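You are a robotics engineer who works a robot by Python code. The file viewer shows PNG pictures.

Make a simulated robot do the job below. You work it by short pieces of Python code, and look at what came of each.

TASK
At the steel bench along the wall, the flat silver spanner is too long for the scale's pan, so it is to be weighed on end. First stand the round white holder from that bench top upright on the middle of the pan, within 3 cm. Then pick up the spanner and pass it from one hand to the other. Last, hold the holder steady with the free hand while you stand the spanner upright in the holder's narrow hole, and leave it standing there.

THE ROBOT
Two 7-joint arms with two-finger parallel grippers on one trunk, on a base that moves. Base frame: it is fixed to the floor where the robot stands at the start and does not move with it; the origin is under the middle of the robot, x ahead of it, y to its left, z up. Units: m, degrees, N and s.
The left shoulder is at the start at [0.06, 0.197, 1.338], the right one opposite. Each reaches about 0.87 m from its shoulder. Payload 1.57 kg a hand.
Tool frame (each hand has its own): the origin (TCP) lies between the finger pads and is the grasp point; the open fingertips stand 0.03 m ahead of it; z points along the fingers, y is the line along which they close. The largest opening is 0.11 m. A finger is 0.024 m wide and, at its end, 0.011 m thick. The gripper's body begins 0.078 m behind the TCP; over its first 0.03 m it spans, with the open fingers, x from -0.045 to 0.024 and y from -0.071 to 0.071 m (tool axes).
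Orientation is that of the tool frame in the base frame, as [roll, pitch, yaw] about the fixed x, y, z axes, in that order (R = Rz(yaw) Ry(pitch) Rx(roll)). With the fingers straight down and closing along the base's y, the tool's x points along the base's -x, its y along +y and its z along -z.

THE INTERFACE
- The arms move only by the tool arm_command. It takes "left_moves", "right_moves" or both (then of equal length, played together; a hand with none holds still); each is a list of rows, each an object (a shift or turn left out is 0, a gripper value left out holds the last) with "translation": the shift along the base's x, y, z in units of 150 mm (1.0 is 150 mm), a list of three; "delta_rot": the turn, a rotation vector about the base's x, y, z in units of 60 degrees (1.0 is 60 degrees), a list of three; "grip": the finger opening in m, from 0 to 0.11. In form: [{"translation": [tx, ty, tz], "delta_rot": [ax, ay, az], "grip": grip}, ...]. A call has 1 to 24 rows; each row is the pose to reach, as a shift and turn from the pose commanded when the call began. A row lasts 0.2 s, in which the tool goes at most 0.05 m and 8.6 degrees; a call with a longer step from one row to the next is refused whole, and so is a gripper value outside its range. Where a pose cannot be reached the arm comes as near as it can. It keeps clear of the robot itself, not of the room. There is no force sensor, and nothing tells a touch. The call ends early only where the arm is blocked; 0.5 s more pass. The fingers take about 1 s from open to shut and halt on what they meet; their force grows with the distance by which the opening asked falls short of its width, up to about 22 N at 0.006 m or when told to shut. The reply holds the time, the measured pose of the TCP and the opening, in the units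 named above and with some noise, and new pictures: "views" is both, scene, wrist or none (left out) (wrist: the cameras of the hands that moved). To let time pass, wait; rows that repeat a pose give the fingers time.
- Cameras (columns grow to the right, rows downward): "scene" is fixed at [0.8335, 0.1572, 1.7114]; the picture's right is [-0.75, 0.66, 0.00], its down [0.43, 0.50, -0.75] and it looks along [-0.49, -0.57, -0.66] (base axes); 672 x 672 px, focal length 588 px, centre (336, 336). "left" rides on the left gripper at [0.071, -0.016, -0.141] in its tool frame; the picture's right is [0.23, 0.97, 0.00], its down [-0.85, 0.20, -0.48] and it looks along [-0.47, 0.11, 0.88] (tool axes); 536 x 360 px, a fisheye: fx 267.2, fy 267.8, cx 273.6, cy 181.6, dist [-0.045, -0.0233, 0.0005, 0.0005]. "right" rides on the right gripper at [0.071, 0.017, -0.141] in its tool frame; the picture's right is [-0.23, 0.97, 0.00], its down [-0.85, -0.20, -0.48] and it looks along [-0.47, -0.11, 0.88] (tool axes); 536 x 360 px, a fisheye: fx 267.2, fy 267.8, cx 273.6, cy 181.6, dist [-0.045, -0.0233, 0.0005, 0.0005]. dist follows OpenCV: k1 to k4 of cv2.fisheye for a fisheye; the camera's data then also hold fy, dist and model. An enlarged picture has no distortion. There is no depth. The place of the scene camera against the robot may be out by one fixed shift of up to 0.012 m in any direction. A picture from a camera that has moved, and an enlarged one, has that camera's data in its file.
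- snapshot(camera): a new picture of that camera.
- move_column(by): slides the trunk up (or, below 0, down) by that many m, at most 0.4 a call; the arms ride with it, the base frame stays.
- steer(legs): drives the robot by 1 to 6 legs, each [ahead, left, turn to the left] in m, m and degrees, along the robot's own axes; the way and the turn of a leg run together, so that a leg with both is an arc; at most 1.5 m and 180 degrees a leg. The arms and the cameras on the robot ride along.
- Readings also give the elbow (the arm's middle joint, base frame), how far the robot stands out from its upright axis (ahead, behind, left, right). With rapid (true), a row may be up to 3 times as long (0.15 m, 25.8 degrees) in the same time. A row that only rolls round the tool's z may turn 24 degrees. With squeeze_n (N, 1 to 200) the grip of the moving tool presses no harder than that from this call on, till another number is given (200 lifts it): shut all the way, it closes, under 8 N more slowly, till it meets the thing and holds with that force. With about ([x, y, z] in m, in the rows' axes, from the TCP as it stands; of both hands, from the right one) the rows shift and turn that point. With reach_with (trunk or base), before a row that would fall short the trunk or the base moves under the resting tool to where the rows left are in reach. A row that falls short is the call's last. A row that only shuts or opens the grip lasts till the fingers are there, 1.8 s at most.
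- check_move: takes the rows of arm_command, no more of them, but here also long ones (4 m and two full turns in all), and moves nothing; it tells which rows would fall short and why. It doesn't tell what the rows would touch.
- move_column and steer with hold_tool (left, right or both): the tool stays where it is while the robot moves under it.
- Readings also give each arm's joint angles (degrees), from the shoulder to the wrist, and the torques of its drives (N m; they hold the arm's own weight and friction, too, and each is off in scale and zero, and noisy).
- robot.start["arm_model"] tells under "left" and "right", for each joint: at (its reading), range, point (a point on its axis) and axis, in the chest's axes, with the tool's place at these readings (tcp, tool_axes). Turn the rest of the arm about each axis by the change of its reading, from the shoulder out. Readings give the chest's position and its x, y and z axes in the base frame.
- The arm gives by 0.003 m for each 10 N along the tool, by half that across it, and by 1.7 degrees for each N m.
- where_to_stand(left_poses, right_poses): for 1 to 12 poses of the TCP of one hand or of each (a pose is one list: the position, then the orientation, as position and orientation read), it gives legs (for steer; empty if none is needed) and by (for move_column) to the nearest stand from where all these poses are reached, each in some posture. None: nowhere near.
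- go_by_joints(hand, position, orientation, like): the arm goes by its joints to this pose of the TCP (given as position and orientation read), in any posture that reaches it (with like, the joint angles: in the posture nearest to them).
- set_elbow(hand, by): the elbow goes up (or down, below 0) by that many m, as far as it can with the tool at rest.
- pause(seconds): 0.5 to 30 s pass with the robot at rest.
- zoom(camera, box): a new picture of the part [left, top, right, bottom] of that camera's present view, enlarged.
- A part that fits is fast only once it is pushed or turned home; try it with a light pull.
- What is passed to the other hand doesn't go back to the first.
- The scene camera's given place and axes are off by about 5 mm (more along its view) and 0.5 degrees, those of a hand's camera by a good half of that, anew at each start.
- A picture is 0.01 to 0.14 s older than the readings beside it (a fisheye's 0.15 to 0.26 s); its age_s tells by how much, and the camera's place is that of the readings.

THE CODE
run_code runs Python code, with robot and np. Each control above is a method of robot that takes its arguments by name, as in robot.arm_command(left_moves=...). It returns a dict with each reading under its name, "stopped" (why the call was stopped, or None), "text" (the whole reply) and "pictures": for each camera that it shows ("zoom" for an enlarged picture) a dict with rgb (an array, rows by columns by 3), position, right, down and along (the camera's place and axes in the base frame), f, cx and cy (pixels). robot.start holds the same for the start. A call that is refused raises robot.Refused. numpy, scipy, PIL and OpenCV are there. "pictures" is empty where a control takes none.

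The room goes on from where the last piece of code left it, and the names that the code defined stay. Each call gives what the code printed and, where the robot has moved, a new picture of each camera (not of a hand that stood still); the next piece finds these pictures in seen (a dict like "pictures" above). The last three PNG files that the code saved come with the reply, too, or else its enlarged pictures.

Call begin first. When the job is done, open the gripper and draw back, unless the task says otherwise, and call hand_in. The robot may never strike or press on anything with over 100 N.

Request:
begin()

```text
The code runs in /workdir/runs/start0.
time: 0.0
left_position: [0.4427, -0.0846, 1.2601]
left_orientation: [-179.9, -0.1, 180.0]
left_finger_gap: 0.1101
left_joint angles: [-36.6, 27.6, -0.5, 86.3, 0.2, 66.1, 36.1]
left_joint torques: [-0.74, -9.83, -1.31, -5.98, -0.25, -0.13, 0.05]
left_elbow: [0.2025, 0.0926, 1.5943]
right_position: [0.2944, -0.3404, 1.2636]
right_orientation: [179.8, -0.2, -179.9]
right_finger_gap: 0.1101
right_joint angles: [-1.3, -8.5, -30.4, 131.1, -5.1, 56.3, -25.9]
right_joint torques: [-0.17, -3.7, 0.54, -5.73, -0.01, -0.04, -0.03]
right_elbow: [0.0429, -0.2142, 1.6492]
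trunk travel left (down, up): [-0.833, 0.157]
robot x, y, heading: [0.004, 0.0015, -0.1]
stands out: [0.495, 0.29, 0.289, 0.413]
chest position: [0.0011, -0.002, 1.3373]
chest axes: [[1.0, 0.0, -0.0015], [0.0, 1.0, 0.0014], [0.0015, -0.0014, 1.0]]
at 0 s; pictures: scene, right, left
```

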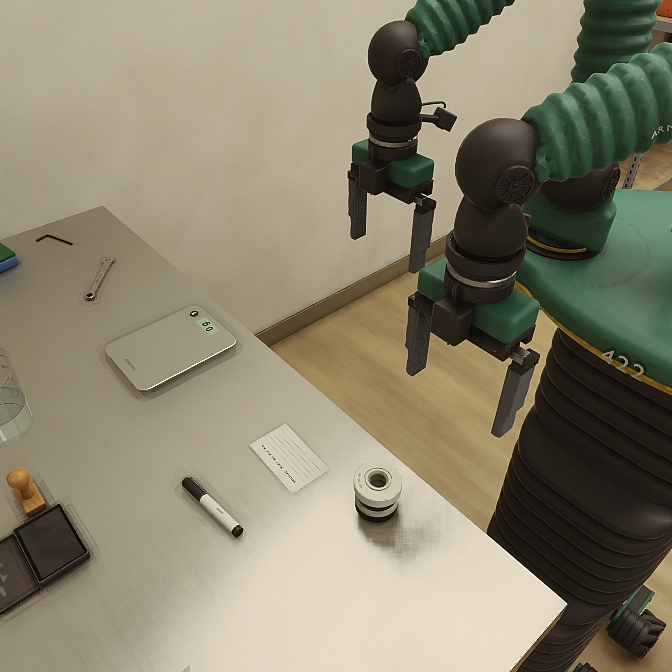

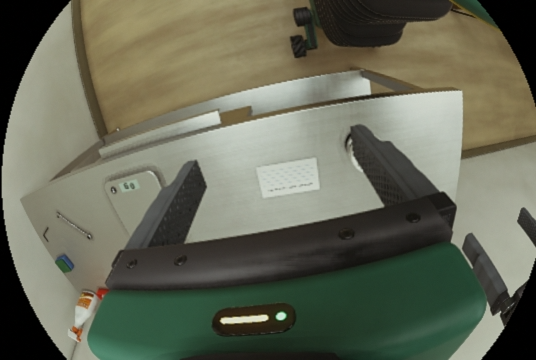

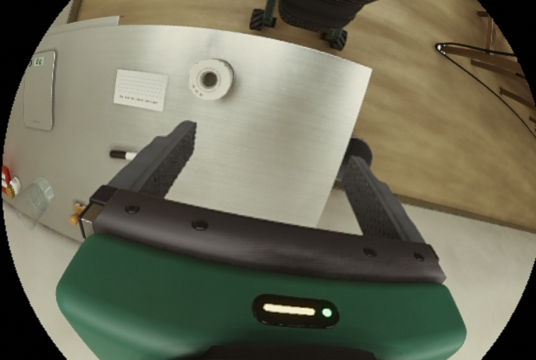

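```python
import json
print(robot.start.keys())
print(robot.start['arm_model'])
for k,p in robot.start['pictures'].items():
    print(k,{a:b for a,b in p.items() if a!='rgb'})
from PIL import Image
def sv(p,name):
    Image.fromarray(np.asarray(p['rgb']).astype(np.uint8)).save(name)
z1=robot.zoom(camera='scene',box=[320,440,432,552])['pictures']['zoom'];sv(z1,'a.png')
z2=robot.zoom(camera='scene',box=[40,220,152,332])['pictures']['zoom'];sv(z2,'b.png')
z3=robot.zoom(camera='scene',box=[90,270,250,430])['pictures']['zoom'];sv(z3,'c.png')
print({a:b for a,b in z1.items() if a!='rgb'},z1['rgb'].shape)
```

```text
dict_keys(['stopped', 'text', 'time', 'left_position', 'left_orientation', 'left_finger_gap', 'left_joint angles', 'left_joint torques', 'left_elbow', 'right_position', 'right_orientation', 'right_finger_gap', 'right_joint angles', 'right_joint torques', 'right_elbow', 'trunk travel left (down, up)', 'robot x, y, heading', 'stands out', 'chest position', 'chest axes', 'pictures', 'arm_model'])
{'left': {'at': [-36.58, 27.56, -0.46, 86.34, 0.23, 66.07, 36.08], 'range': [[-129.0, 129.0], [-18.0, 155.0], [-147.0, 147.0], [2.0, 147.0], [-164.0, 164.0], [-115.0, 115.0], [-172.0, 172.0]], 'point': [[0.0582, 0.1989, -0.0992], [0.058, 0.1991, 0.0008], [0.0925, 0.1735, 0.0835], [0.1985, 0.0953, 0.2601], [0.2832, 0.0334, 0.2526], [0.4388, -0.08, 0.1678], [0.4389, -0.0801, 0.0978]], 'axis': [[-0.0015, 0.0014, 1.0], [0.596, 0.803, -0.0003], [-0.3702, 0.2745, -0.8875], [0.5903, 0.8072, 0.0034], [-0.7395, 0.539, 0.4033], [0.589, 0.8082, -0.0003], [-0.0019, 0.0018, 1.0]], 'slides': [False, False, False, False, False, False, False], 'tcp': [0.4392, -0.0804, -0.0752], 'tool_axes': [[-1.0, 0.0001, -0.0019], [0.0001, 1.0, -0.0018], [0.0019, -0.0018, -1.0]]}, 'right': {'at': [-1.31,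 -8.46, -30.38, 131.06, -5.14, 56.33, -25.94], 'range': [[-129.0, 129.0], [-18.0, 155.0], [-147.0, 147.0], [2.0, 147.0], [-164.0, 164.0], [-115.0, 115.0], [-172.0, 172.0]], 'point': [[0.0582, -0.1954, -0.0987], [0.058, -0.1953, 0.0013], [0.0442, -0.1955, 0.0935], [0.0426, -0.2131, 0.3131], [0.1329, -0.2607, 0.2879], [0.2906, -0.3375, 0.1716], [0.2907, -0.3376, 0.1016]], 'axis': [[0.0015, -0.0014, -1.0], [-0.0229, 0.9997, -0.0015], [-0.1486, -0.002, 0.9889], [0.4802, 0.874, 0.0739], [0.7494, -0.365, -0.5524], [0.4374, 0.8992, -0.0008], [0.0018, -0.0018, -1.0]], 'slides': [False, False, False, False, False, False, False], 'tcp': [0.291, -0.3379, -0.0714], 'tool_axes': [[-1.0, 0.0001, -0.0018], [0.0001, 1.0, -0.0018], [0.0018, -0.0018, -1.0]]}}
scene {'position': array([0.8335, 0.1572, 1.7114]), 'right': array([-0.7533,  0.6576,  0.    ]), 'down': array([ 0.4337,  0.4968, -0.7518]), 'along': array([-0.4944, -0.5663, -0.6594]), 'f': 588.1, 'cx': 336.0, 'cy': 336.0, 'age_s': 0.037}
right {'position': array([ 0.2232, -0.3257,  1.4034]), 'right': array([2.287e-01, 9.735e-01, 6.000e-04]), 'down': array([ 0.8547, -0.201 ,  0.4786]), 'along': array([ 0.466 , -0.1089, -0.878 ]), 'f': 267.2, 'cx': 273.6, 'cy': 181.6, 'fy': 267.8, 'dist': array([-0.045 , -0.0233,  0.0005,  0.0005]), 'model': 'fisheye', 'age_s': 0.198}
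left {'position': array([ 0.3722, -0.0995,  1.399 ]), 'right': array([-0.2279,  0.9737,  0.0013]), 'down': array([0.8548, 0.1995, 0.4792]), 'along': array([ 0.4663,  0.1102, -0.8777]), 'f': 267.2, 'cx': 273.6, 'cy': 181.6, 'fy': 267.8, 'dist': array([-0.045 , -0.0233,  0.0005,  0.0005]), 'model': 'fisheye', 'age_s': 0.211}
{'position': array([0.8335, 0.1572, 1.7114]), 'right': array([-0.7533,  0.6576,  0.    ]), 'down': array([ 0.4337,  0.4968, -0.7518]), 'along': array([-0.4944, -0.5663, -0.6594]), 'f': 3528.5, 'cx': 96.0, 'cy': -624.0, 'age_s': 0.037} (672, 672, 3)
at 0 s; pictures: a.png, b.png, c.png
```

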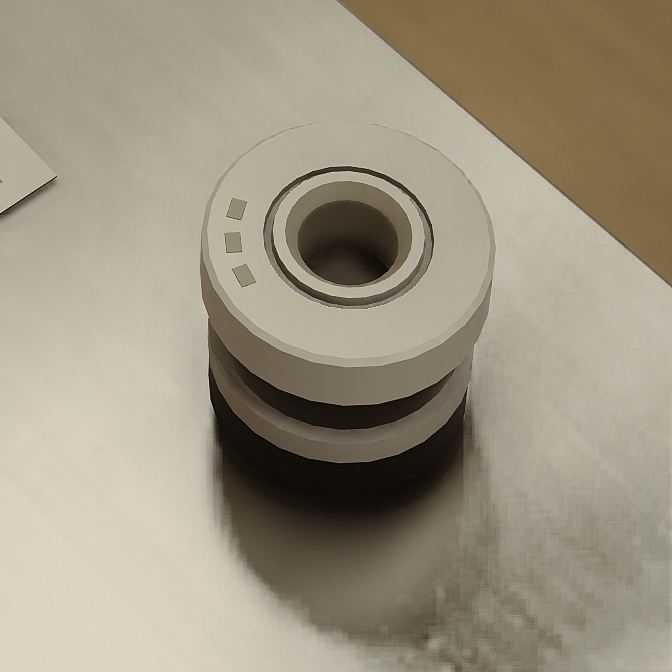

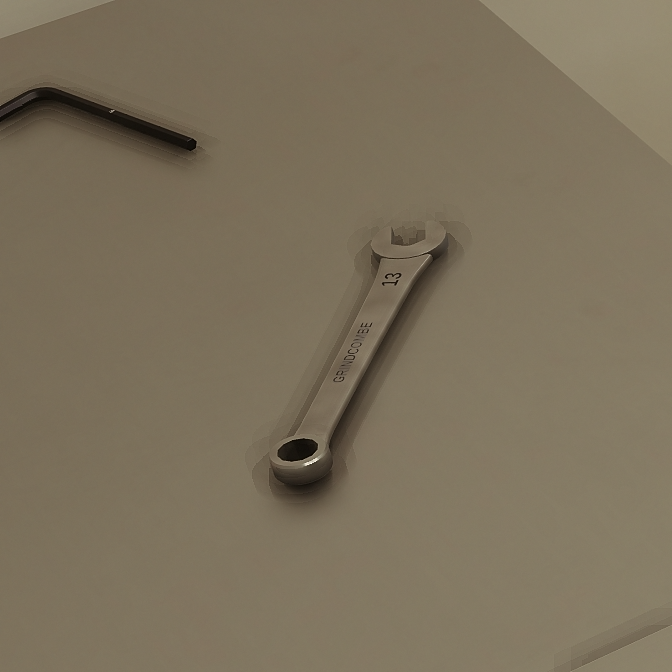

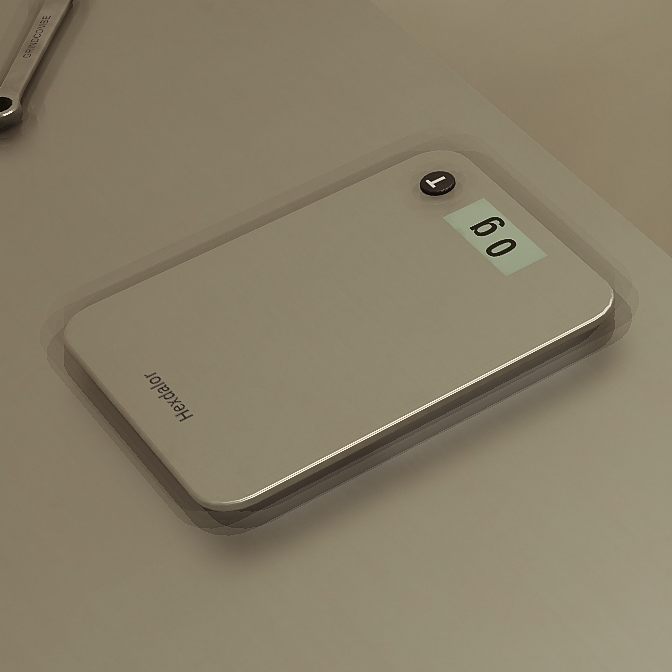

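```python
import cv2
from scipy.spatial.transform import Rotation as Rot
np.set_printoptions(precision=4,suppress=True)
def ray(p,u,v):
    if p.get('model')=='fisheye':
        K=np.array([[p['f'],0,p['cx']],[0,p['fy'],p['cy']],[0,0,1.]])
        x,y=(u-p['cx'])/p['f'],(v-p['cy'])/p['fy']
        td=np.hypot(x,y); k=p['dist']; t=td
        for i in range(30):
            t=td/(1+k[0]*t**2+k[1]*t**4+k[2]*t**6+k[3]*t**8)
        d=np.array([x/td*np.sin(t),y/td*np.sin(t),np.cos(t)]) if td>1e-9 else np.array([0,0,1.])
    else:
        d=np.array([(u-p['cx'])/p['f'],(v-p['cy'])/p.get('fy',p['f']),1.])
    w=d[0]*np.array(p['right'])+d[1]*np.array(p['down'])+d[2]*np.array(p['along'])
    return np.array(p['position']),w/np.linalg.norm(w)
def proj(p,X):
    d=np.array(X)-np.array(p['position'])
    x,y,z=d@p['right'],d@p['down'],d@p['along']
    if p.get('model')=='fisheye':
        r=np.hypot(x,y);t=np.arctan2(r,z);k=p['dist']
        td=t*(1+k[0]*t**2+k[1]*t**4+k[2]*t**6+k[3]*t**8)
        return np.array([p['cx']+p['f']*td*x/r,p['cy']+p['fy']*td*y/r])
    return np.array([p['cx']+p['f']*x/z,p['cy']+p.get('fy',p['f'])*y/z])
def onz(p,u,v,z):
    o,d=ray(p,u,v);return o+d*(z-o[2])/d[2]
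def tri(obs):
    A=np.zeros((3,3));b=np.zeros(3);rs=[]
    for p,u,v in obs:
        o,d=ray(p,u,v);M=np.eye(3)-np.outer(d,d);A+=M;b+=M@o;rs.append((o,M))
    X=np.linalg.solve(A,b)
    return X,np.array([np.linalg.norm(M@(X-o)) for o,M in rs])
S=robot.start['pictures']
print('holder top',tri([(z1,348,236),(S['left'],208,79)]))
print('card',tri([(S['scene'],289,458),(S['left'],141,90),(S['right'],288,178)]))
print('T',tri([(z3,437,182),(S['right'],113,189)]))
print('ring',tri([(z2,298,450),(S['right'],90,236)]))
print('open',tri([(z2,408,238),(S['right'],58,214)]))
zl=robot.zoom(camera='left',box=[160,30,260,130])['pictures']['zoom'];sv(zl,'a.png')
zr=robot.zoom(camera='right',box=[20,150,180,310])['pictures']['zoom'];sv(zr,'b.png')
zc=robot.zoom(camera='scene',box=[235,405,345,515])['pictures']['zoom'];sv(zc,'c.png')
```

```text
holder top (array([ 0.4413, -0.1944,  0.9651]), array([0.0011, 0.0011]))
card (array([ 0.4912, -0.355 ,  0.8971]), array([0.0026, 0.0039, 0.0016]))
T (array([ 0.4147, -0.7873,  0.9089]), array([0.0019, 0.0019]))
ring (array([ 0.5533, -1.0141,  0.8954]), array([0.0039, 0.0039]))
open (array([ 0.4533, -1.1435,  0.8838]), array([0.0022, 0.0022]))
at 0 s; pictures: a.png, b.png, c.png
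```

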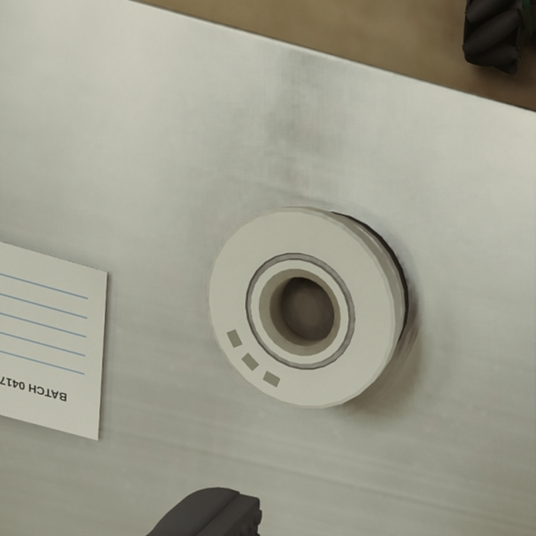

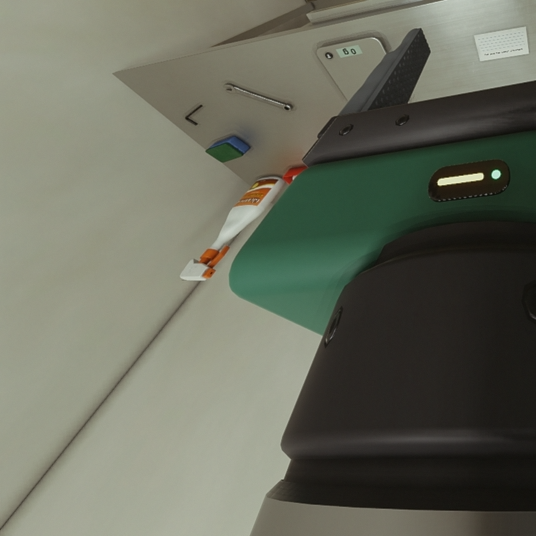

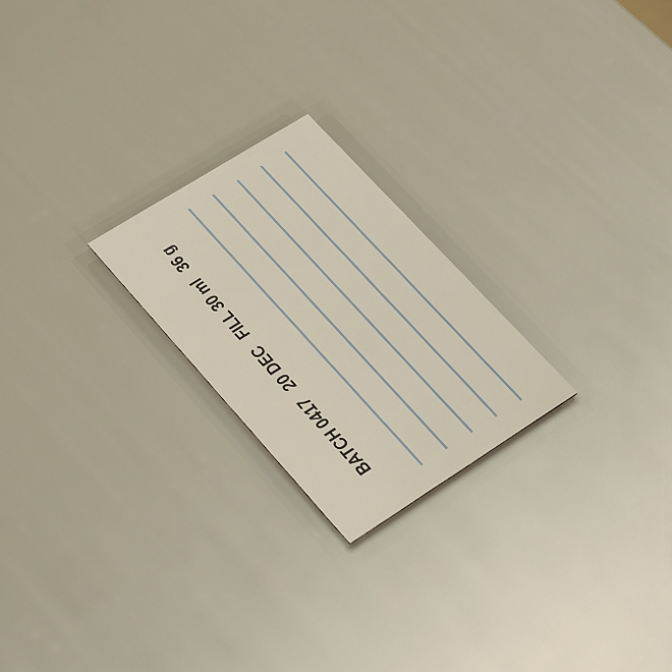

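```python
sc=S['scene']
zt=0.895
for n,(u,v) in dict(far_corner=(104,206),near_corner=(567,605),edge_mid=(300,372),marker1=(185,481),marker2=(240,533),beaker=(10,420),stamp=(30,505),sponge=(8,262),allen=(55,240)).items():
    print(n,onz(sc,u,v,zt))
print('floor/wall',onz(sc,262,345,0),onz(sc,440,255,0))
for u,v in [(50,325),(445,140),(630,300),(215,515)]: print('scale',onz(z3,u,v,0.911))
for u,v in [(200,240),(495,245),(348,121),(345,364),(297,236),(399,236),(286,236),(411,236)]: print('holder',onz(z1,u,v,0.965))
for u,v in [(298,450),(408,238),(270,450),(328,450),(371,240),(447,240),(305,410),(338,415)]: print('spanner',onz(z2,u,v,0.903))
print('right cam far corner',onz(S['right'],20,199,zt), onz(S['right'],463,90,zt))
print('wall floor',onz(S['right'],100,135,0),onz(S['right'],82,10,0))
```

```text
far_corner [ 0.3483 -1.3914  0.895 ]
near_corner [0.3518 0.0915 0.895 ]
edge_mid [ 0.3454 -0.5096  0.895 ]
marker1 [ 0.646  -0.4349  0.895 ]
marker2 [ 0.6309 -0.2972  0.895 ]
beaker [ 0.8177 -0.7583  0.895 ]
stamp [ 0.8542 -0.5569  0.895 ]
sponge [ 0.6473 -1.2819  0.895 ]
allen [ 0.5213 -1.3056  0.895 ]
floor/wall [-0.1689 -1.479   0.    ] [-1.2828 -1.439   0.    ]
scale [ 0.6124 -0.8148  0.911 ]
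scale [ 0.3941 -0.8154  0.911 ]
scale [ 0.3922 -0.6465  0.911 ]
scale [ 0.6114 -0.6482  0.911 ]
holder [ 0.4703 -0.2191  0.965 ]
holder [ 0.4157 -0.1694  0.965 ]
holder [ 0.4169 -0.2209  0.965 ]
holder [ 0.4679 -0.1695  0.965 ]
holder [ 0.4512 -0.204   0.965 ]
holder [ 0.4319 -0.1871  0.965 ]
holder [ 0.4533 -0.2058  0.965 ]
holder [ 0.4296 -0.1852  0.965 ]
spanner [ 0.555 -1.01   0.903]
spanner [ 0.4613 -1.1173  0.903 ]
spanner [ 0.563  -1.0169  0.903 ]
spanner [ 0.5465 -1.0026  0.903 ]
spanner [ 0.4733 -1.1258  0.903 ]
spanner [ 0.45   -1.1055  0.903 ]
spanner [ 0.5424 -1.0325  0.903 ]
spanner [ 0.5342 -1.0211  0.903 ]
right cam far corner [ 0.3381 -1.3918  0.895 ] [0.3565 0.1017 0.895 ]
wall floor [ 0.3668 -1.5328  0.    ] [-0.5589 -1.4271  0.    ]
at 0 s; pictures: none, as the robot has not moved
```

```python
last=robot.start
def upd(r):
    global last
    if 'left_position' in r: last=r
    return r
def pose(h,r=None):
    r=r or last
    return np.array(r[h+'_position']),Rot.from_euler('xyz',r[h+'_orientation'],degrees=True)
def show(r=None):
    r=r or last
    print('t',r['time'],'stopped',r['stopped'],'base',r.get('robot x, y, heading'),'chest',r.get('chest position'),'out',r.get('stands out'))
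    for h in ('left','right'):
        print(' ',h,r[h+'_position'],r[h+'_orientation'],'gap',r[h+'_finger_gap'],'q',r[h+'_joint angles'],'tq',r[h+'_joint torques'],'elb',r[h+'_elbow'])
def mkR(z,x):
    z=np.array(z,float);z/=np.linalg.norm(z);x=np.array(x,float);x=x-z*(x@z);x/=np.linalg.norm(x)
    return Rot.from_matrix(np.c_[x,np.cross(z,x),z])
def down(yaw=0):
    return Rot.from_euler('z',yaw,degrees=True)*mkR([0,0,-1],[-1,0,0])
def tilt(yaw,el):
    # fingers point along heading yaw, el degrees below the horizontal; camera on top
    return Rot.from_euler('z',yaw,degrees=True)*Rot.from_euler('y',-(90-el),degrees=True)*mkR([0,0,-1],[-1,0,0])
def eul(R): return list(R.as_euler('xyz',degrees=True))
def rows_to(h,P=None,R=None,grip=None,step=0.03,astep=6,n=None):
    p0,R0=pose(h)
    dp=np.zeros(3) if P is None else np.array(P)-p0
    rv=np.zeros(3) if R is None else (R*R0.inv()).as_rotvec(degrees=True)
    if n is None: n=max(1,int(np.ceil(max(np.linalg.norm(dp)/step,np.linalg.norm(rv)/astep))))
    rows=[]
    for i in range(1,n+1):
        row={'translation':list(map(float,dp*i/n/0.15)),'delta_rot':list(map(float,rv*i/n/60))}
        if grip is not None: row['grip']=float(grip)
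        rows.append(row)
    return rows
def move(h,P=None,R=None,grip=None,step=0.03,astep=6,**kw):
    for k in range(5):
        rows=rows_to(h,P,R,grip,step,astep)
        r=upd(robot.arm_command(**{h+'_moves':rows[:24]},**kw))
        if r['stopped']: print('STOPPED',r['stopped']);return r
        if len(rows)<=24: break
    if P is not None:
        e=np.array(P)-pose(h)[0]
        if np.linalg.norm(e)>0.003: print('pos err',e, r['text'][:300])
    return r
def shift(h,d,**kw): return move(h,pose(h)[0]+np.array(d),**kw)
def grip(h,g,**kw):
    return upd(robot.arm_command(**{h+'_moves':[{'grip':float(g)}]},**kw))
def chk(h,P=None,R=None):
    rows=rows_to(h,P,R,None,0.04,8)
    if len(rows)>24: rows=rows_to(h,P,R,n=24)
    r=robot.check_move(**{h+'_moves':rows});print(r['text']);return r
def zoom(cam,box,name=None):
    p=robot.zoom(camera=cam,box=[int(round(b)) for b in box])['pictures']['zoom']
    if name: sv(p,name)
    return p
def snap(cam,name=None):
    p=robot.snapshot(camera=cam)['pictures'][cam]
    if name: sv(p,name)
    return p
print(tilt(0,0).as_matrix())
zoom('right',[80,0,400,200],'a.png');zoom('scene',[472,472,672,672],'b.png');zoom('scene',[0,200,200,660],'c.png')
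```

```text
[[-0.  0.  1.]
 [ 0.  1.  0.]
 [-1.  0. -0.]]
at 0 s; pictures: a.png, b.png, c.png
```

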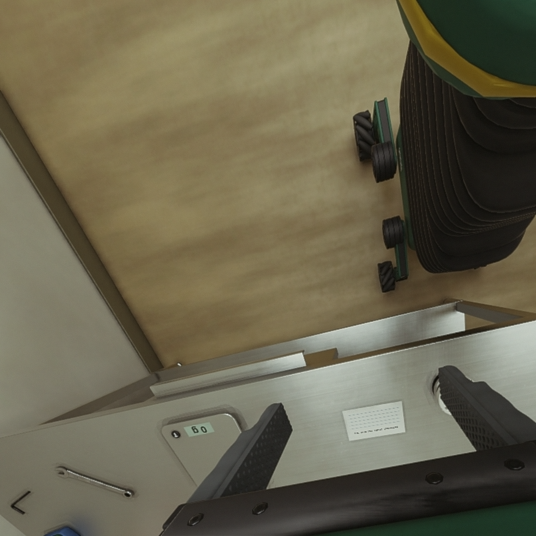

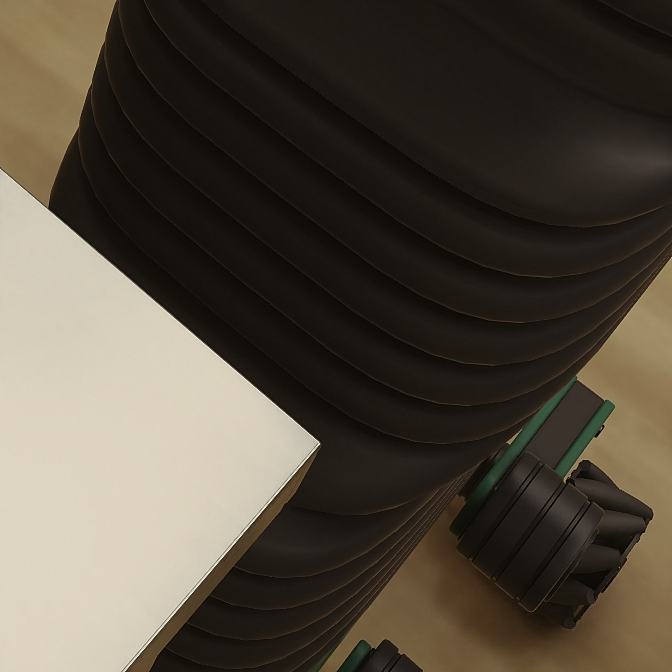

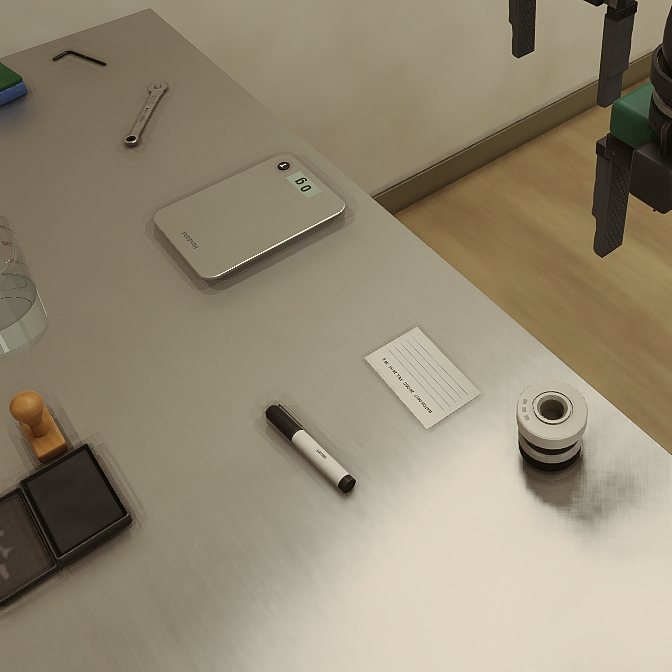

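```python
def tilt(yaw,el,roll=0):
    # fingers along heading yaw, el below horizontal; roll 0: camera underneath
    return Rot.from_euler('z',yaw,degrees=True)*Rot.from_euler('y',-(90-el),degrees=True)*down(0)*Rot.from_euler('z',roll,degrees=True)
move('left',[0.513,-0.179,1.05],down(0));show()
p1=snap('left','a.png')
c=proj(p1,[0.442,-0.195,0.965]);print(c)
h1=zoom('left',[c[0]-60,c[1]-60,c[0]+60,c[1]+60],'b.png')
```

```text
pos err [ 0.0001 -0.0035 -0.002 ] time: 3.4
left_position: [0.5129, -0.1755, 1.052]
left_orientation: [-179.9, -0.1, 180.0]
left_finger_gap: 0.1101
left_joint angles: [-26.3, 70.5, 30.3, 53.4, -32.3, 62.9, 53.4]
left_joint torques: [-1.24, -12.86, 1.46, -5.52, -0.11, -0.06, 0.03]
left_elbow: [0.3219, 0.0466, 1.4146]
right_position: 
t 3.4 stopped None base [0.004, 0.0015, -0.1] chest [0.003, -0.0016, 1.3358] out [0.565, 0.29, 0.285, 0.413]
  left [0.5129, -0.1755, 1.052] [-179.9, -0.1, 180.0] gap 0.1101 q [-26.3, 70.5, 30.3, 53.4, -32.3, 62.9, 53.4] tq [-1.24, -12.86, 1.46, -5.52, -0.11, -0.06, 0.03] elb [0.3219, 0.0466, 1.4146]
  right [0.2945, -0.3403, 1.2637] [179.8, -0.2, -179.9] gap 0.1101 q [-1.3, -8.7, -30.3, 131.0, -5.2, 56.7, -25.8] tq [0.06, -3.63, 0.4, -5.49, 0.01, -0.14, -0.02] elb [0.0445, -0.2156, 1.6491]
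[268.8657  49.8437]
Traceback (most recent call last):
  File "code5", line 8, in <module>
    h1=zoom('left',[c[0]-60,c[1]-60,c[0]+60,c[1]+60],'b.png')
  File "code4", line 55, in zoom
    p=robot.zoom(camera=cam,box=[int(round(b)) for b in box])['pictures']['zoom']
      ~~~~~~~~~~^^^^^^^^^^^^^^^^^^^^^^^^^^^^^^^^^^^^^^^^^^^^^
Refused: -10 is not a number from 0 to 360
at 3 s; pictures: scene, left, a.png
```

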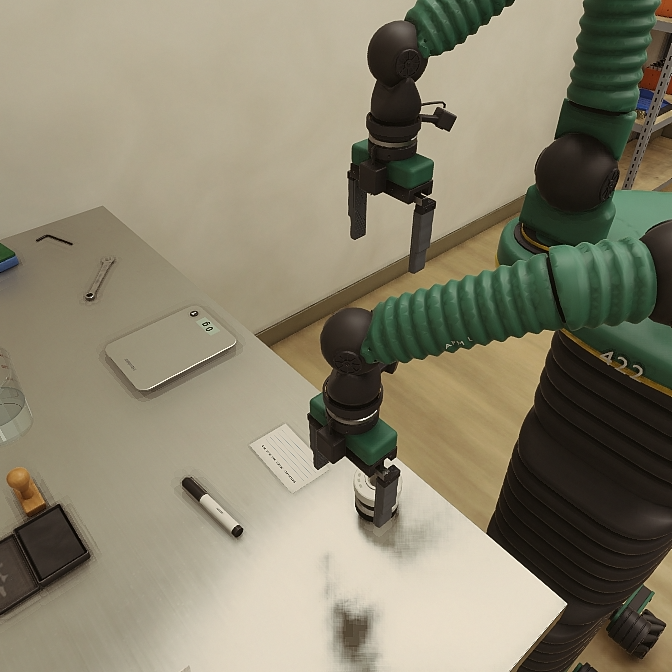

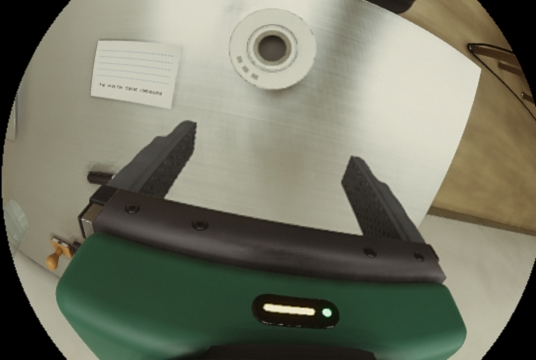

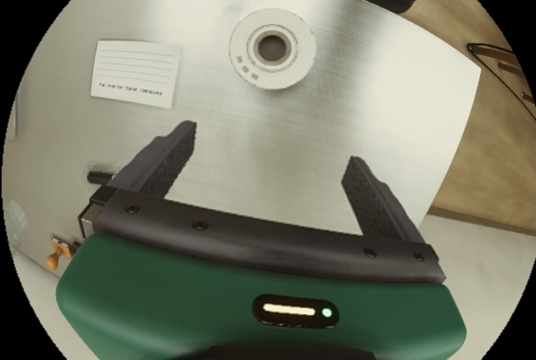

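```python
def zat(cam,X,half,name=None):
    p=snap(cam);c=proj(p,X);H,W=p['rgb'].shape[:2]
    u=min(max(c[0],half),W-half);v=min(max(c[1],half),H-half)
    return zoom(cam,[u-half,v-half,u+half,v+half],name)
h1=zat('left',[0.442,-0.195,0.965],50,'b.png')
print({a:b for a,b in h1.items() if a!='rgb'})
```

```text
{'position': array([ 0.4416, -0.1915,  1.1921]), 'right': array([-0.2258,  0.9742,  0.0018]), 'down': array([0.8567, 0.1977, 0.4764]), 'along': array([ 0.4638,  0.1091, -0.8792]), 'f': 989.0, 'cx': 290.1, 'cy': 848.2, 'age_s': 0.224}
at 3 s; pictures: b.png
```

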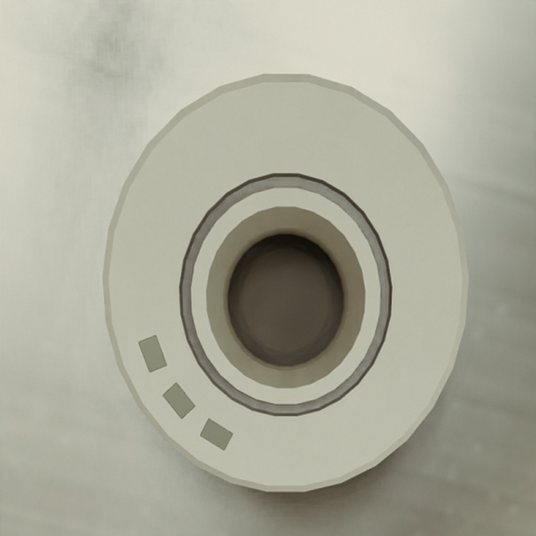

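```python
def circ(p,pts,z):
    X=np.array([onz(p,u,v,z)[:2] for u,v in pts])
    A=np.c_[2*X,np.ones(len(X))];s=np.linalg.lstsq(A,(X**2).sum(1),rcond=None)[0]
    r=np.sqrt(s[2]+s[0]**2+s[1]**2);return s[:2],2*r,np.linalg.norm(X-s[:2],axis=1)-r
print('outer',circ(h1,[(103,288),(468,290),(286,73),(286,492)],0.965))
print('cham',circ(h1,[(206,297),(366,299),(286,206),(286,388)],0.967))
print('hole',circ(h1,[(228,299),(344,299),(286,234),(286,366)],0.96))
print(tri([(h1,286,298),(z1,349,234),(zl,299,311)]))
print('sq',tri([(h1,178,400),(z1,233,242),(zl,250,361)]))
move('left',[0.442,-0.194,1.05],down(0));show()
h2=zat('left',[0.442,-0.195,0.955],55,'b.png')
```

```text
outer (array([ 0.4398, -0.1924]), np.float64(0.07309416585046662), array([-0., -0.,  0.,  0.]))
cham (array([ 0.4397, -0.1924]), np.float64(0.031749152546024034), array([ 0.,  0., -0., -0.]))
hole (array([ 0.4399, -0.1923]), np.float64(0.0237711296944434), array([ 0.,  0., -0., -0.]))
(array([ 0.441 , -0.193 ,  0.9672]), array([0.0018, 0.0021, 0.0013]))
sq (array([ 0.4641, -0.2107,  0.9659]), array([0.0017, 0.0022, 0.0017]))
t 4.4 stopped None base [0.0039, 0.0015, -0.1] chest [0.0028, -0.0031, 1.3374] out [0.487, 0.29, 0.285, 0.413]
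  left [0.4395, -0.1936, 1.0494] [179.8, 0.2, -179.9] gap 0.1101 q [-27.3, 63.4, 32.8, 72.3, -36.9, 54.5, 66.9] tq [-0.44, -12.17, 2.59, -4.91, -0.15, -0.03, 0.06] elb [0.311, 0.0471, 1.451]
  right [0.2947, -0.3404, 1.2634] [179.8, -0.2, -179.9] gap 0.1101 q [-1.4, -8.3, -30.4, 131.2, -5.1, 56.2, -25.9] tq [-0.03, -4.26, 0.66, -5.52, -0.07, 0.01, 0.02] elb [0.0466, -0.2153, 1.6503]
at 4 s; pictures: scene, left, b.png
```

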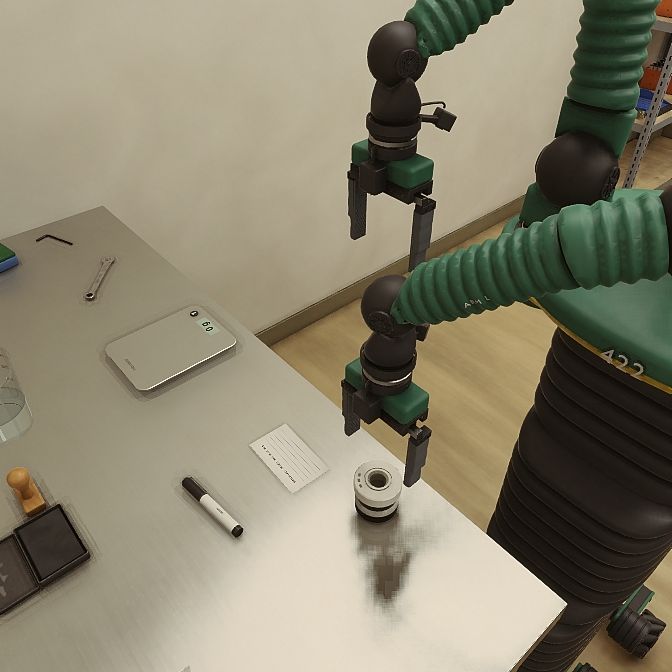

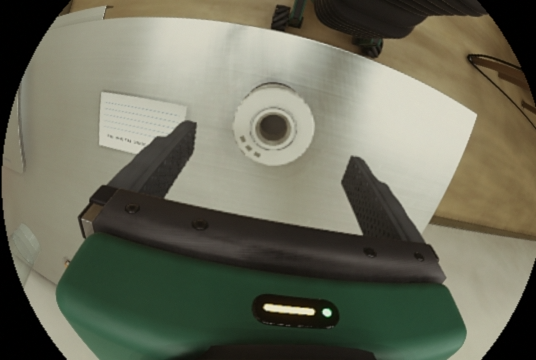

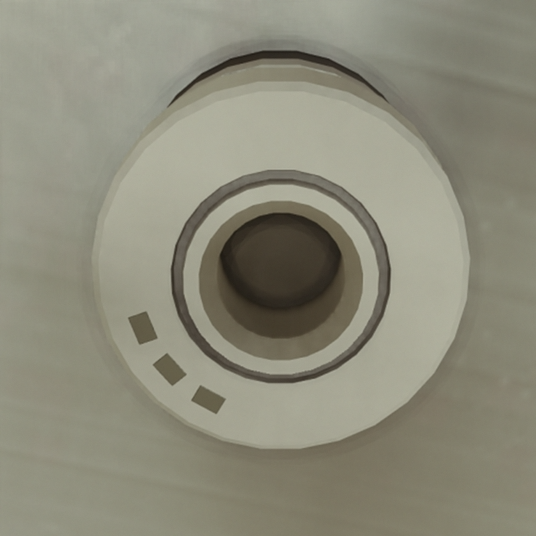

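```python
print('sq',tri([(h1,178,400),(h2,170,370)]),tri([(h1,152,353),(h2,143,328)]),tri([(h1,216,434),(h2,209,400)]))
print('outer',circ(h2,[(92,270),(470,262),(283,449),(281,81)],0.966))
print('cham',circ(h2,[(199,278),(363,278),(281,201),(281,360)],0.967))
print('floor far edge',tri([(h1,286,366),(h2,281,309)]))
h3=zat('left',[0.440,-0.193,0.962],22,'a.png')
a=np.asarray(h3['rgb']).astype(float);a=(np.clip(a/140,0,1)**0.7*255).astype(np.uint8);Image.fromarray(a).save('a.png')
z=zat('scene',[0.442,-0.195,0.94],40,'b.png')
a=np.asarray(z['rgb']).astype(float);a=(np.clip(a/200,0,1)**0.6*255).astype(np.uint8);Image.fromarray(a).save('b.png')
```

```text
sq (array([ 0.4633, -0.211 ,  0.9564]), array([0.0001, 0.0001])) (array([ 0.4556, -0.218 ,  0.9564]), array([0.0001, 0.0001])) (array([ 0.4683, -0.2017,  0.9559]), array([0., 0.]))
outer (array([ 0.4363, -0.1936]), np.float64(0.07201282358148499), array([ 0.,  0., -0., -0.]))
cham (array([ 0.4368, -0.1935]), np.float64(0.031232338194672794), array([ 0.,  0., -0., -0.]))
floor far edge (array([ 0.4525, -0.1896,  0.9345]), array([0.0001, 0.0001]))
at 4 s; pictures: a.png, b.png
```

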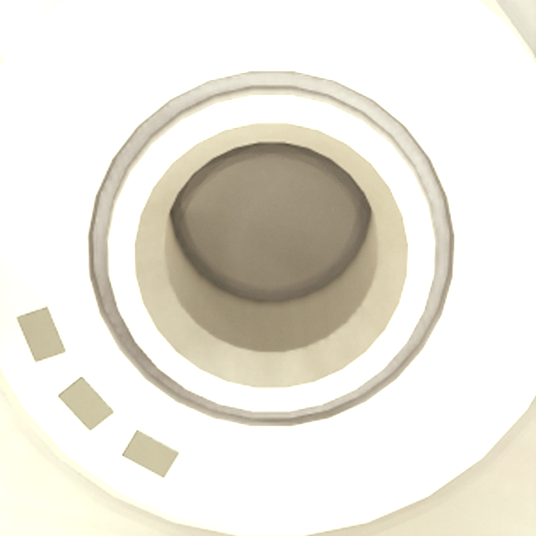

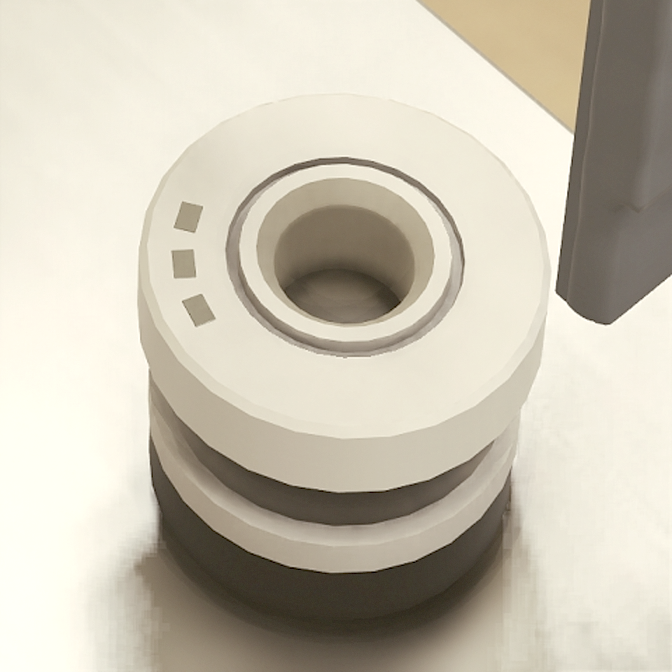

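```python
for i in range(4):
    r=upd(robot.pause(seconds=0.5));print(r['time'],r['left_position'],r['left_orientation'],r['chest position'],r['robot x, y, heading'])
for i in range(3):
    p=snap('left');print(p['position'],p['along'])
h2b=zat('left',[0.442,-0.195,0.955],55,'b.png')
print(h2['position'],h2['along'],h2b['position'],h2b['along'])
```

```text
4.9 [0.4395, -0.1934, 1.0496] [179.8, 0.1, 180.0] [0.0026, -0.0029, 1.3374] [0.004, 0.0015, -0.1]
5.4 [0.4397, -0.1934, 1.0494] [179.9, 0.1, 180.0] [0.0028, -0.0029, 1.3374] [0.004, 0.0015, -0.1]
5.9 [0.4398, -0.1934, 1.0494] [179.9, 0.1, 180.0] [0.003, -0.0029, 1.3374] [0.004, 0.0015, -0.1]
6.4 [0.4398, -0.1934, 1.0494] [179.9, 0.1, 180.0] [0.0029, -0.0029, 1.3374] [0.004, 0.0015, -0.1]
[ 0.3676 -0.2097  1.1904] [ 0.4662  0.1122 -0.8775]
[ 0.3676 -0.2097  1.1904] [ 0.4662  0.1122 -0.8775]
[ 0.3676 -0.2097  1.1904] [ 0.4662  0.1122 -0.8775]
[ 0.3679 -0.2098  1.1891] [ 0.4695  0.1107 -0.8759] [ 0.3676 -0.2097  1.1904] [ 0.4662  0.1122 -0.8775]
at 6 s; pictures: scene, b.png
```

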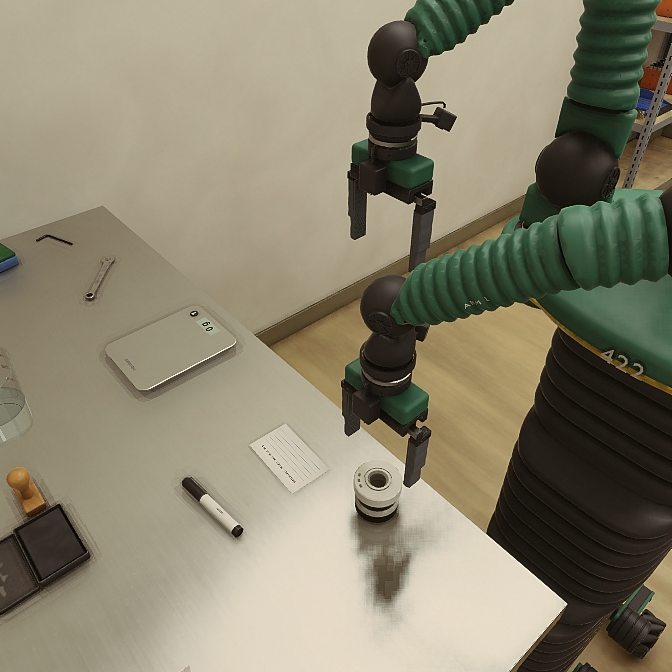

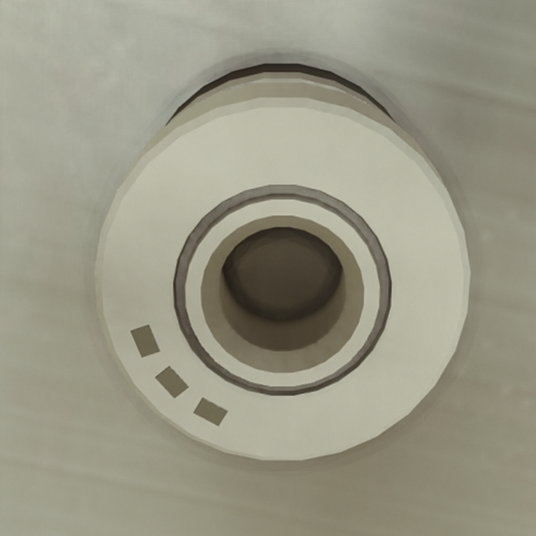

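```python
print('sq',tri([(h1,178,400),(h2b,172,382)]),tri([(z1,233,242),(h2b,172,382)]))
print('outer',circ(h2b,[(95,282),(470,275),(285,461),(283,96)],0.965))
def settle(t=0.6): return upd(robot.pause(seconds=t))
def fine(h,P,R=None,tol=0.0008,n=2,**kw):
    move(h,P,R,**kw);settle()
    for i in range(n):
        e=np.array(P)-pose(h)[0]
        if np.linalg.norm(e)<tol: break
        move(h,P,R);settle()
    print('fine',h,pose(h)[0],last[h+'_orientation'],'gap',last[h+'_finger_gap'])
fine('left',[0.439,-0.193,1.005],down(0),step=0.02)
h4=zat('left',[0.439,-0.193,0.965],65,'a.png')
```

```text
sq (array([ 0.4625, -0.2102,  0.9658]), array([0., 0.])) (array([ 0.4638, -0.2117,  0.9648]), array([0.0017, 0.0017]))
outer (array([ 0.4395, -0.1927]), np.float64(0.07280772386329855), array([-0.0001, -0.0001,  0.0001,  0.0001]))
fine left [ 0.4386 -0.1935  1.0029] [-179.9, -0.3, -180.0] gap 0.1101
at 10 s; pictures: scene, left, a.png
```

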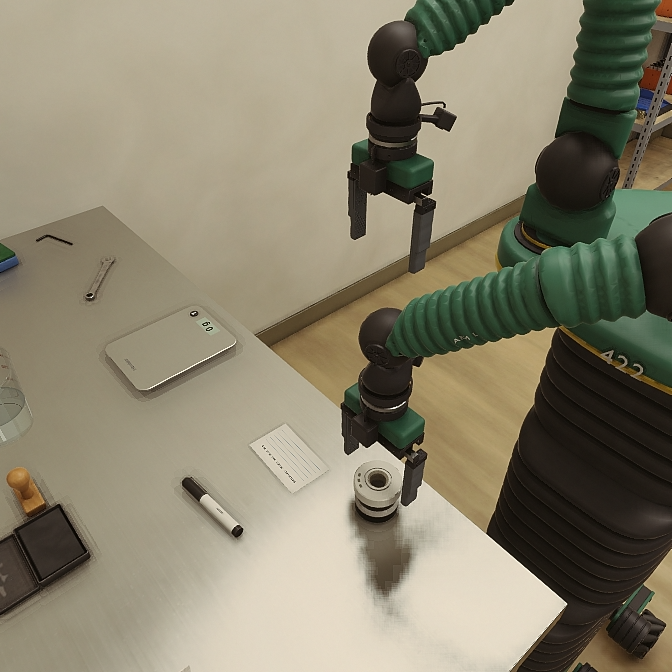

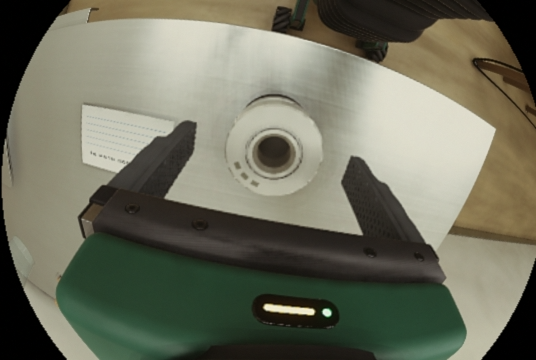

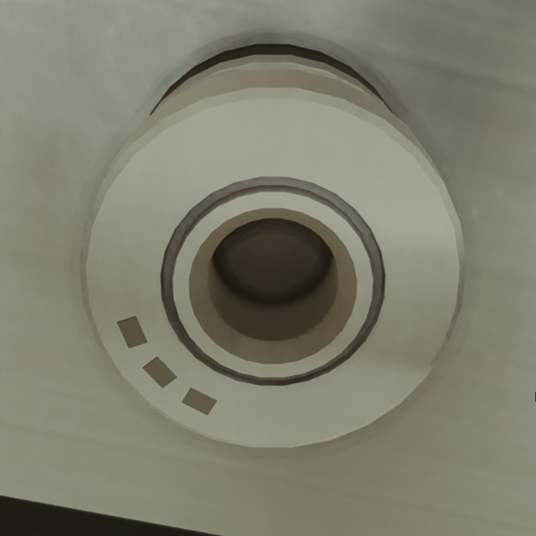

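```python
move('left',[0.4395,-0.193,0.948],down(0),step=0.015);settle();show()
grip('left',0.0,squeeze_n=20);settle();show()
gpose=pose('left')[0].copy()
hg=zat('left',[0.439,-0.193,0.965],80,'a.png')
shift('left',[0,0,0.10],step=0.02);settle();show()
```

```text
t 12.3 stopped None base [0.004, 0.0015, -0.1] chest [0.0031, -0.0018, 1.3368] out [0.486, 0.29, 0.285, 0.413]
  left [0.4402, -0.1934, 0.9493] [179.9, 0.3, -180.0] gap 0.1101 q [-26.5, 78.7, 36.7, 65.2, -49.4, 50.7, 71.1] tq [-0.88, -12.67, 2.47, -3.93, -0.24, -0.1, 0.07] elb [0.3301, 0.039, 1.3727]
  right [0.2947, -0.3404, 1.2635] [179.8, -0.2, -179.9] gap 0.1101 q [-2.0, -8.6, -30.9, 131.1, -5.3, 56.4, -25.7] tq [0.01, -3.45, 0.48, -5.74, -0.01, -0.06, -0.03] elb [0.043, -0.216, 1.6494]
t 14.0 stopped None base [0.004, 0.0015, -0.1] chest [0.0031, -0.0019, 1.3368] out [0.487, 0.29, 0.285, 0.413]
  left [0.4402, -0.1934, 0.9492] [179.7, 0.1, 179.9] gap 0.0722 q [-26.7, 78.9, 36.7, 64.6, -49.1, 51.3, 70.8] tq [-1.3, -13.06, 2.74, -4.46, -0.21, -0.17, 0.12] elb [0.3282, 0.0409, 1.3711]
  right [0.2946, -0.3404, 1.2635] [179.8, -0.2, -179.9] gap 0.1101 q [-2.0, -8.6, -30.9, 131.1, -5.3, 56.4, -25.7] tq [-0.03, -3.61, 0.43, -5.78, 0.01, -0.07, -0.02] elb [0.043, -0.216, 1.6494]
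t 16.3 stopped None base [0.004, 0.0015, -0.1] chest [0.0031, -0.0019, 1.3375] out [0.487, 0.29, 0.283, 0.413]
  left [0.4419, -0.1957, 1.0488] [179.7, 0.1, 179.9] gap 0.0722 q [-23.4, 67.2, 41.6, 70.8, -46.1, 58.5, 70.8] tq [-0.78, -12.66, 3.37, -4.71, -0.25, -0.14, 0.05] elb [0.3243, 0.0579, 1.4336]
  right [0.2946, -0.3404, 1.2635] [179.8, -0.2, -179.9] gap 0.1101 q [-2.0, -8.5, -30.9, 131.2, -5.2, 56.2, -25.8] tq [-0.06, -3.52, 0.55, -5.77, 0.01, -0.07, -0.04] elb [0.0456, -0.2145, 1.6531]
at 16 s; pictures: scene, left, a.png
```

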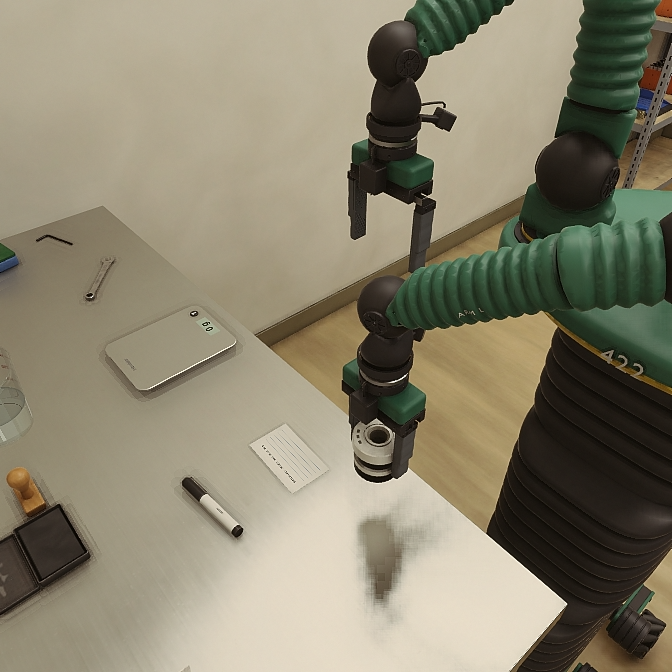

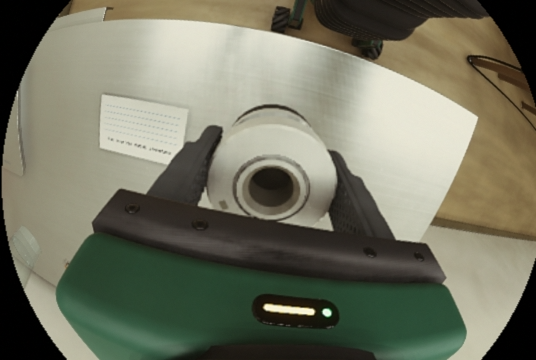

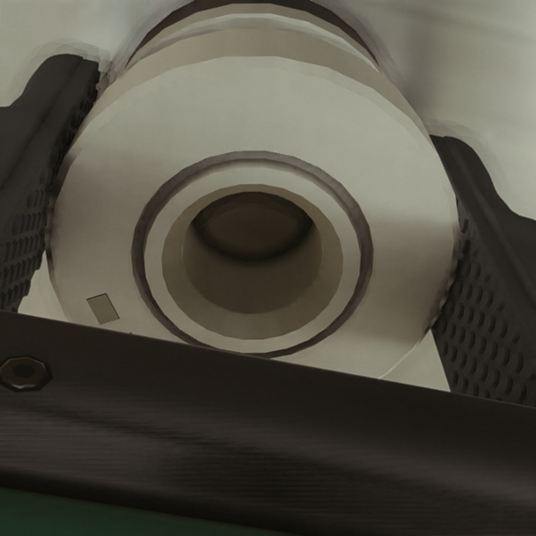

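```python
r=upd(robot.steer(legs=[[0,-0.40,0]]));settle();show();print(r['text'][:200])
print({a:b for a,b in r['pictures']['scene'].items() if a!='rgb'})
```

```text
t 21.0 stopped None base [-0.0008, -0.3827, -0.2] chest [0.0017, -0.385, 1.3382] out [0.487, 0.293, 0.282, 0.415]
  left [0.4388, -0.5802, 1.0473] [179.8, -0.1, 179.6] gap 0.0001 q [-23.3, 67.2, 41.6, 70.9, -46.1, 58.2, 70.8] tq [-0.11, -12.84, 2.71, -4.23, -0.33, -0.15, 0.1] elb [0.3245, -0.324, 1.4345]
  right [0.2924, -0.7264, 1.2621] [179.8, -0.1, 179.7] gap 0.1101 q [-1.9, -8.4, -31.0, 131.1, -5.2, 56.2, -25.9] tq [-0.58, -4.24, 0.8, -5.41, -0.05, 0.03, -0.01] elb [0.0421, -0.5946, 1.6503]
time: 20.4
left_position: [0.4392, -0.578, 1.0478]
left_orientation: [-179.9, -0.1, 179.6]
left_finger_gap: 0.0001
left_joint angles: [-23.0, 67.0, 41.6, 71.4, -46.1, 58.0, 70.8]
left_joint torques: [
{'position': array([0.8335, 0.1572, 1.7114]), 'right': array([-0.7533,  0.6576,  0.    ]), 'down': array([ 0.4337,  0.4968, -0.7518]), 'along': array([-0.4944, -0.5663, -0.6594]), 'f': 588.1, 'cx': 336.0, 'cy': 336.0, 'age_s': 0.036}
at 21 s; pictures: scene, right, left
```

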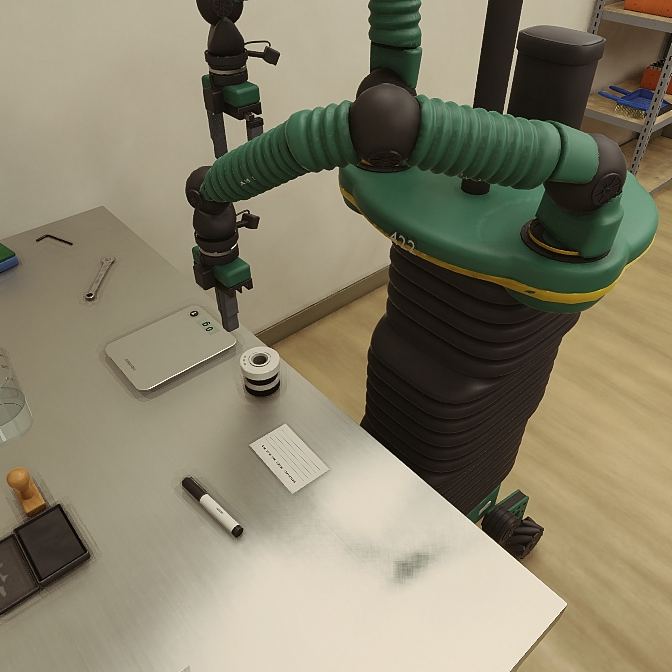

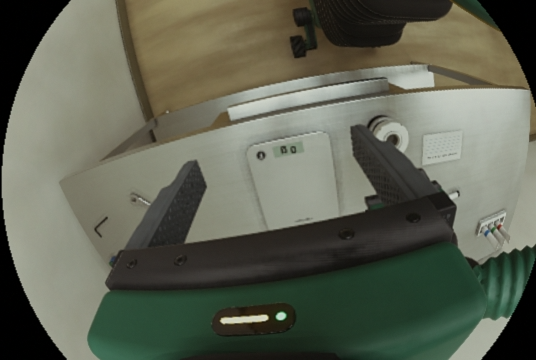

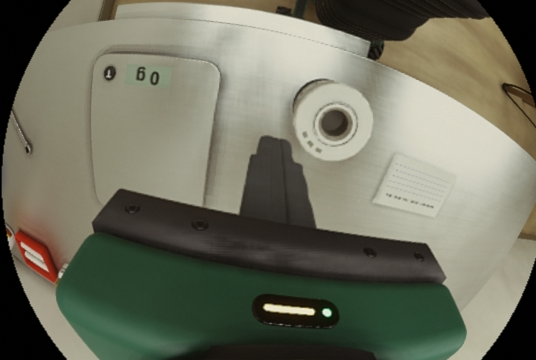

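```python
za=zoom('scene',[215,325,305,415],'a.png')
zb=zat('left',[0.42,-0.53,0.95],55,'b.png')
pl=snap('left')
print(tri([(snap('scene'),260,359),(pl,337,122)]))
# where the holder sat in the hand at the grip
print(circ(hg,[(162,262),(343,262),(252,184),(252,340)],0.967), gpose)
X=np.r_[circ(hg,[(162,262),(343,262),(252,184),(252,340)],0.967)[0],0.967]
print('in fisheye at grip',proj(pl,X-gpose+pose('left')[0]))
zoom('scene',[0,200,400,600],'c.png')
```

```text
(array([ 0.4187, -0.5288,  0.9625]), array([0.0018, 0.0018]))
(array([ 0.4392, -0.1957]), np.float64(0.030810678538383502), array([-0., -0.,  0.,  0.])) [ 0.4402 -0.1934  0.9492]
in fisheye at grip [271.5501 188.1763]
at 21 s; pictures: a.png, b.png, c.png
```

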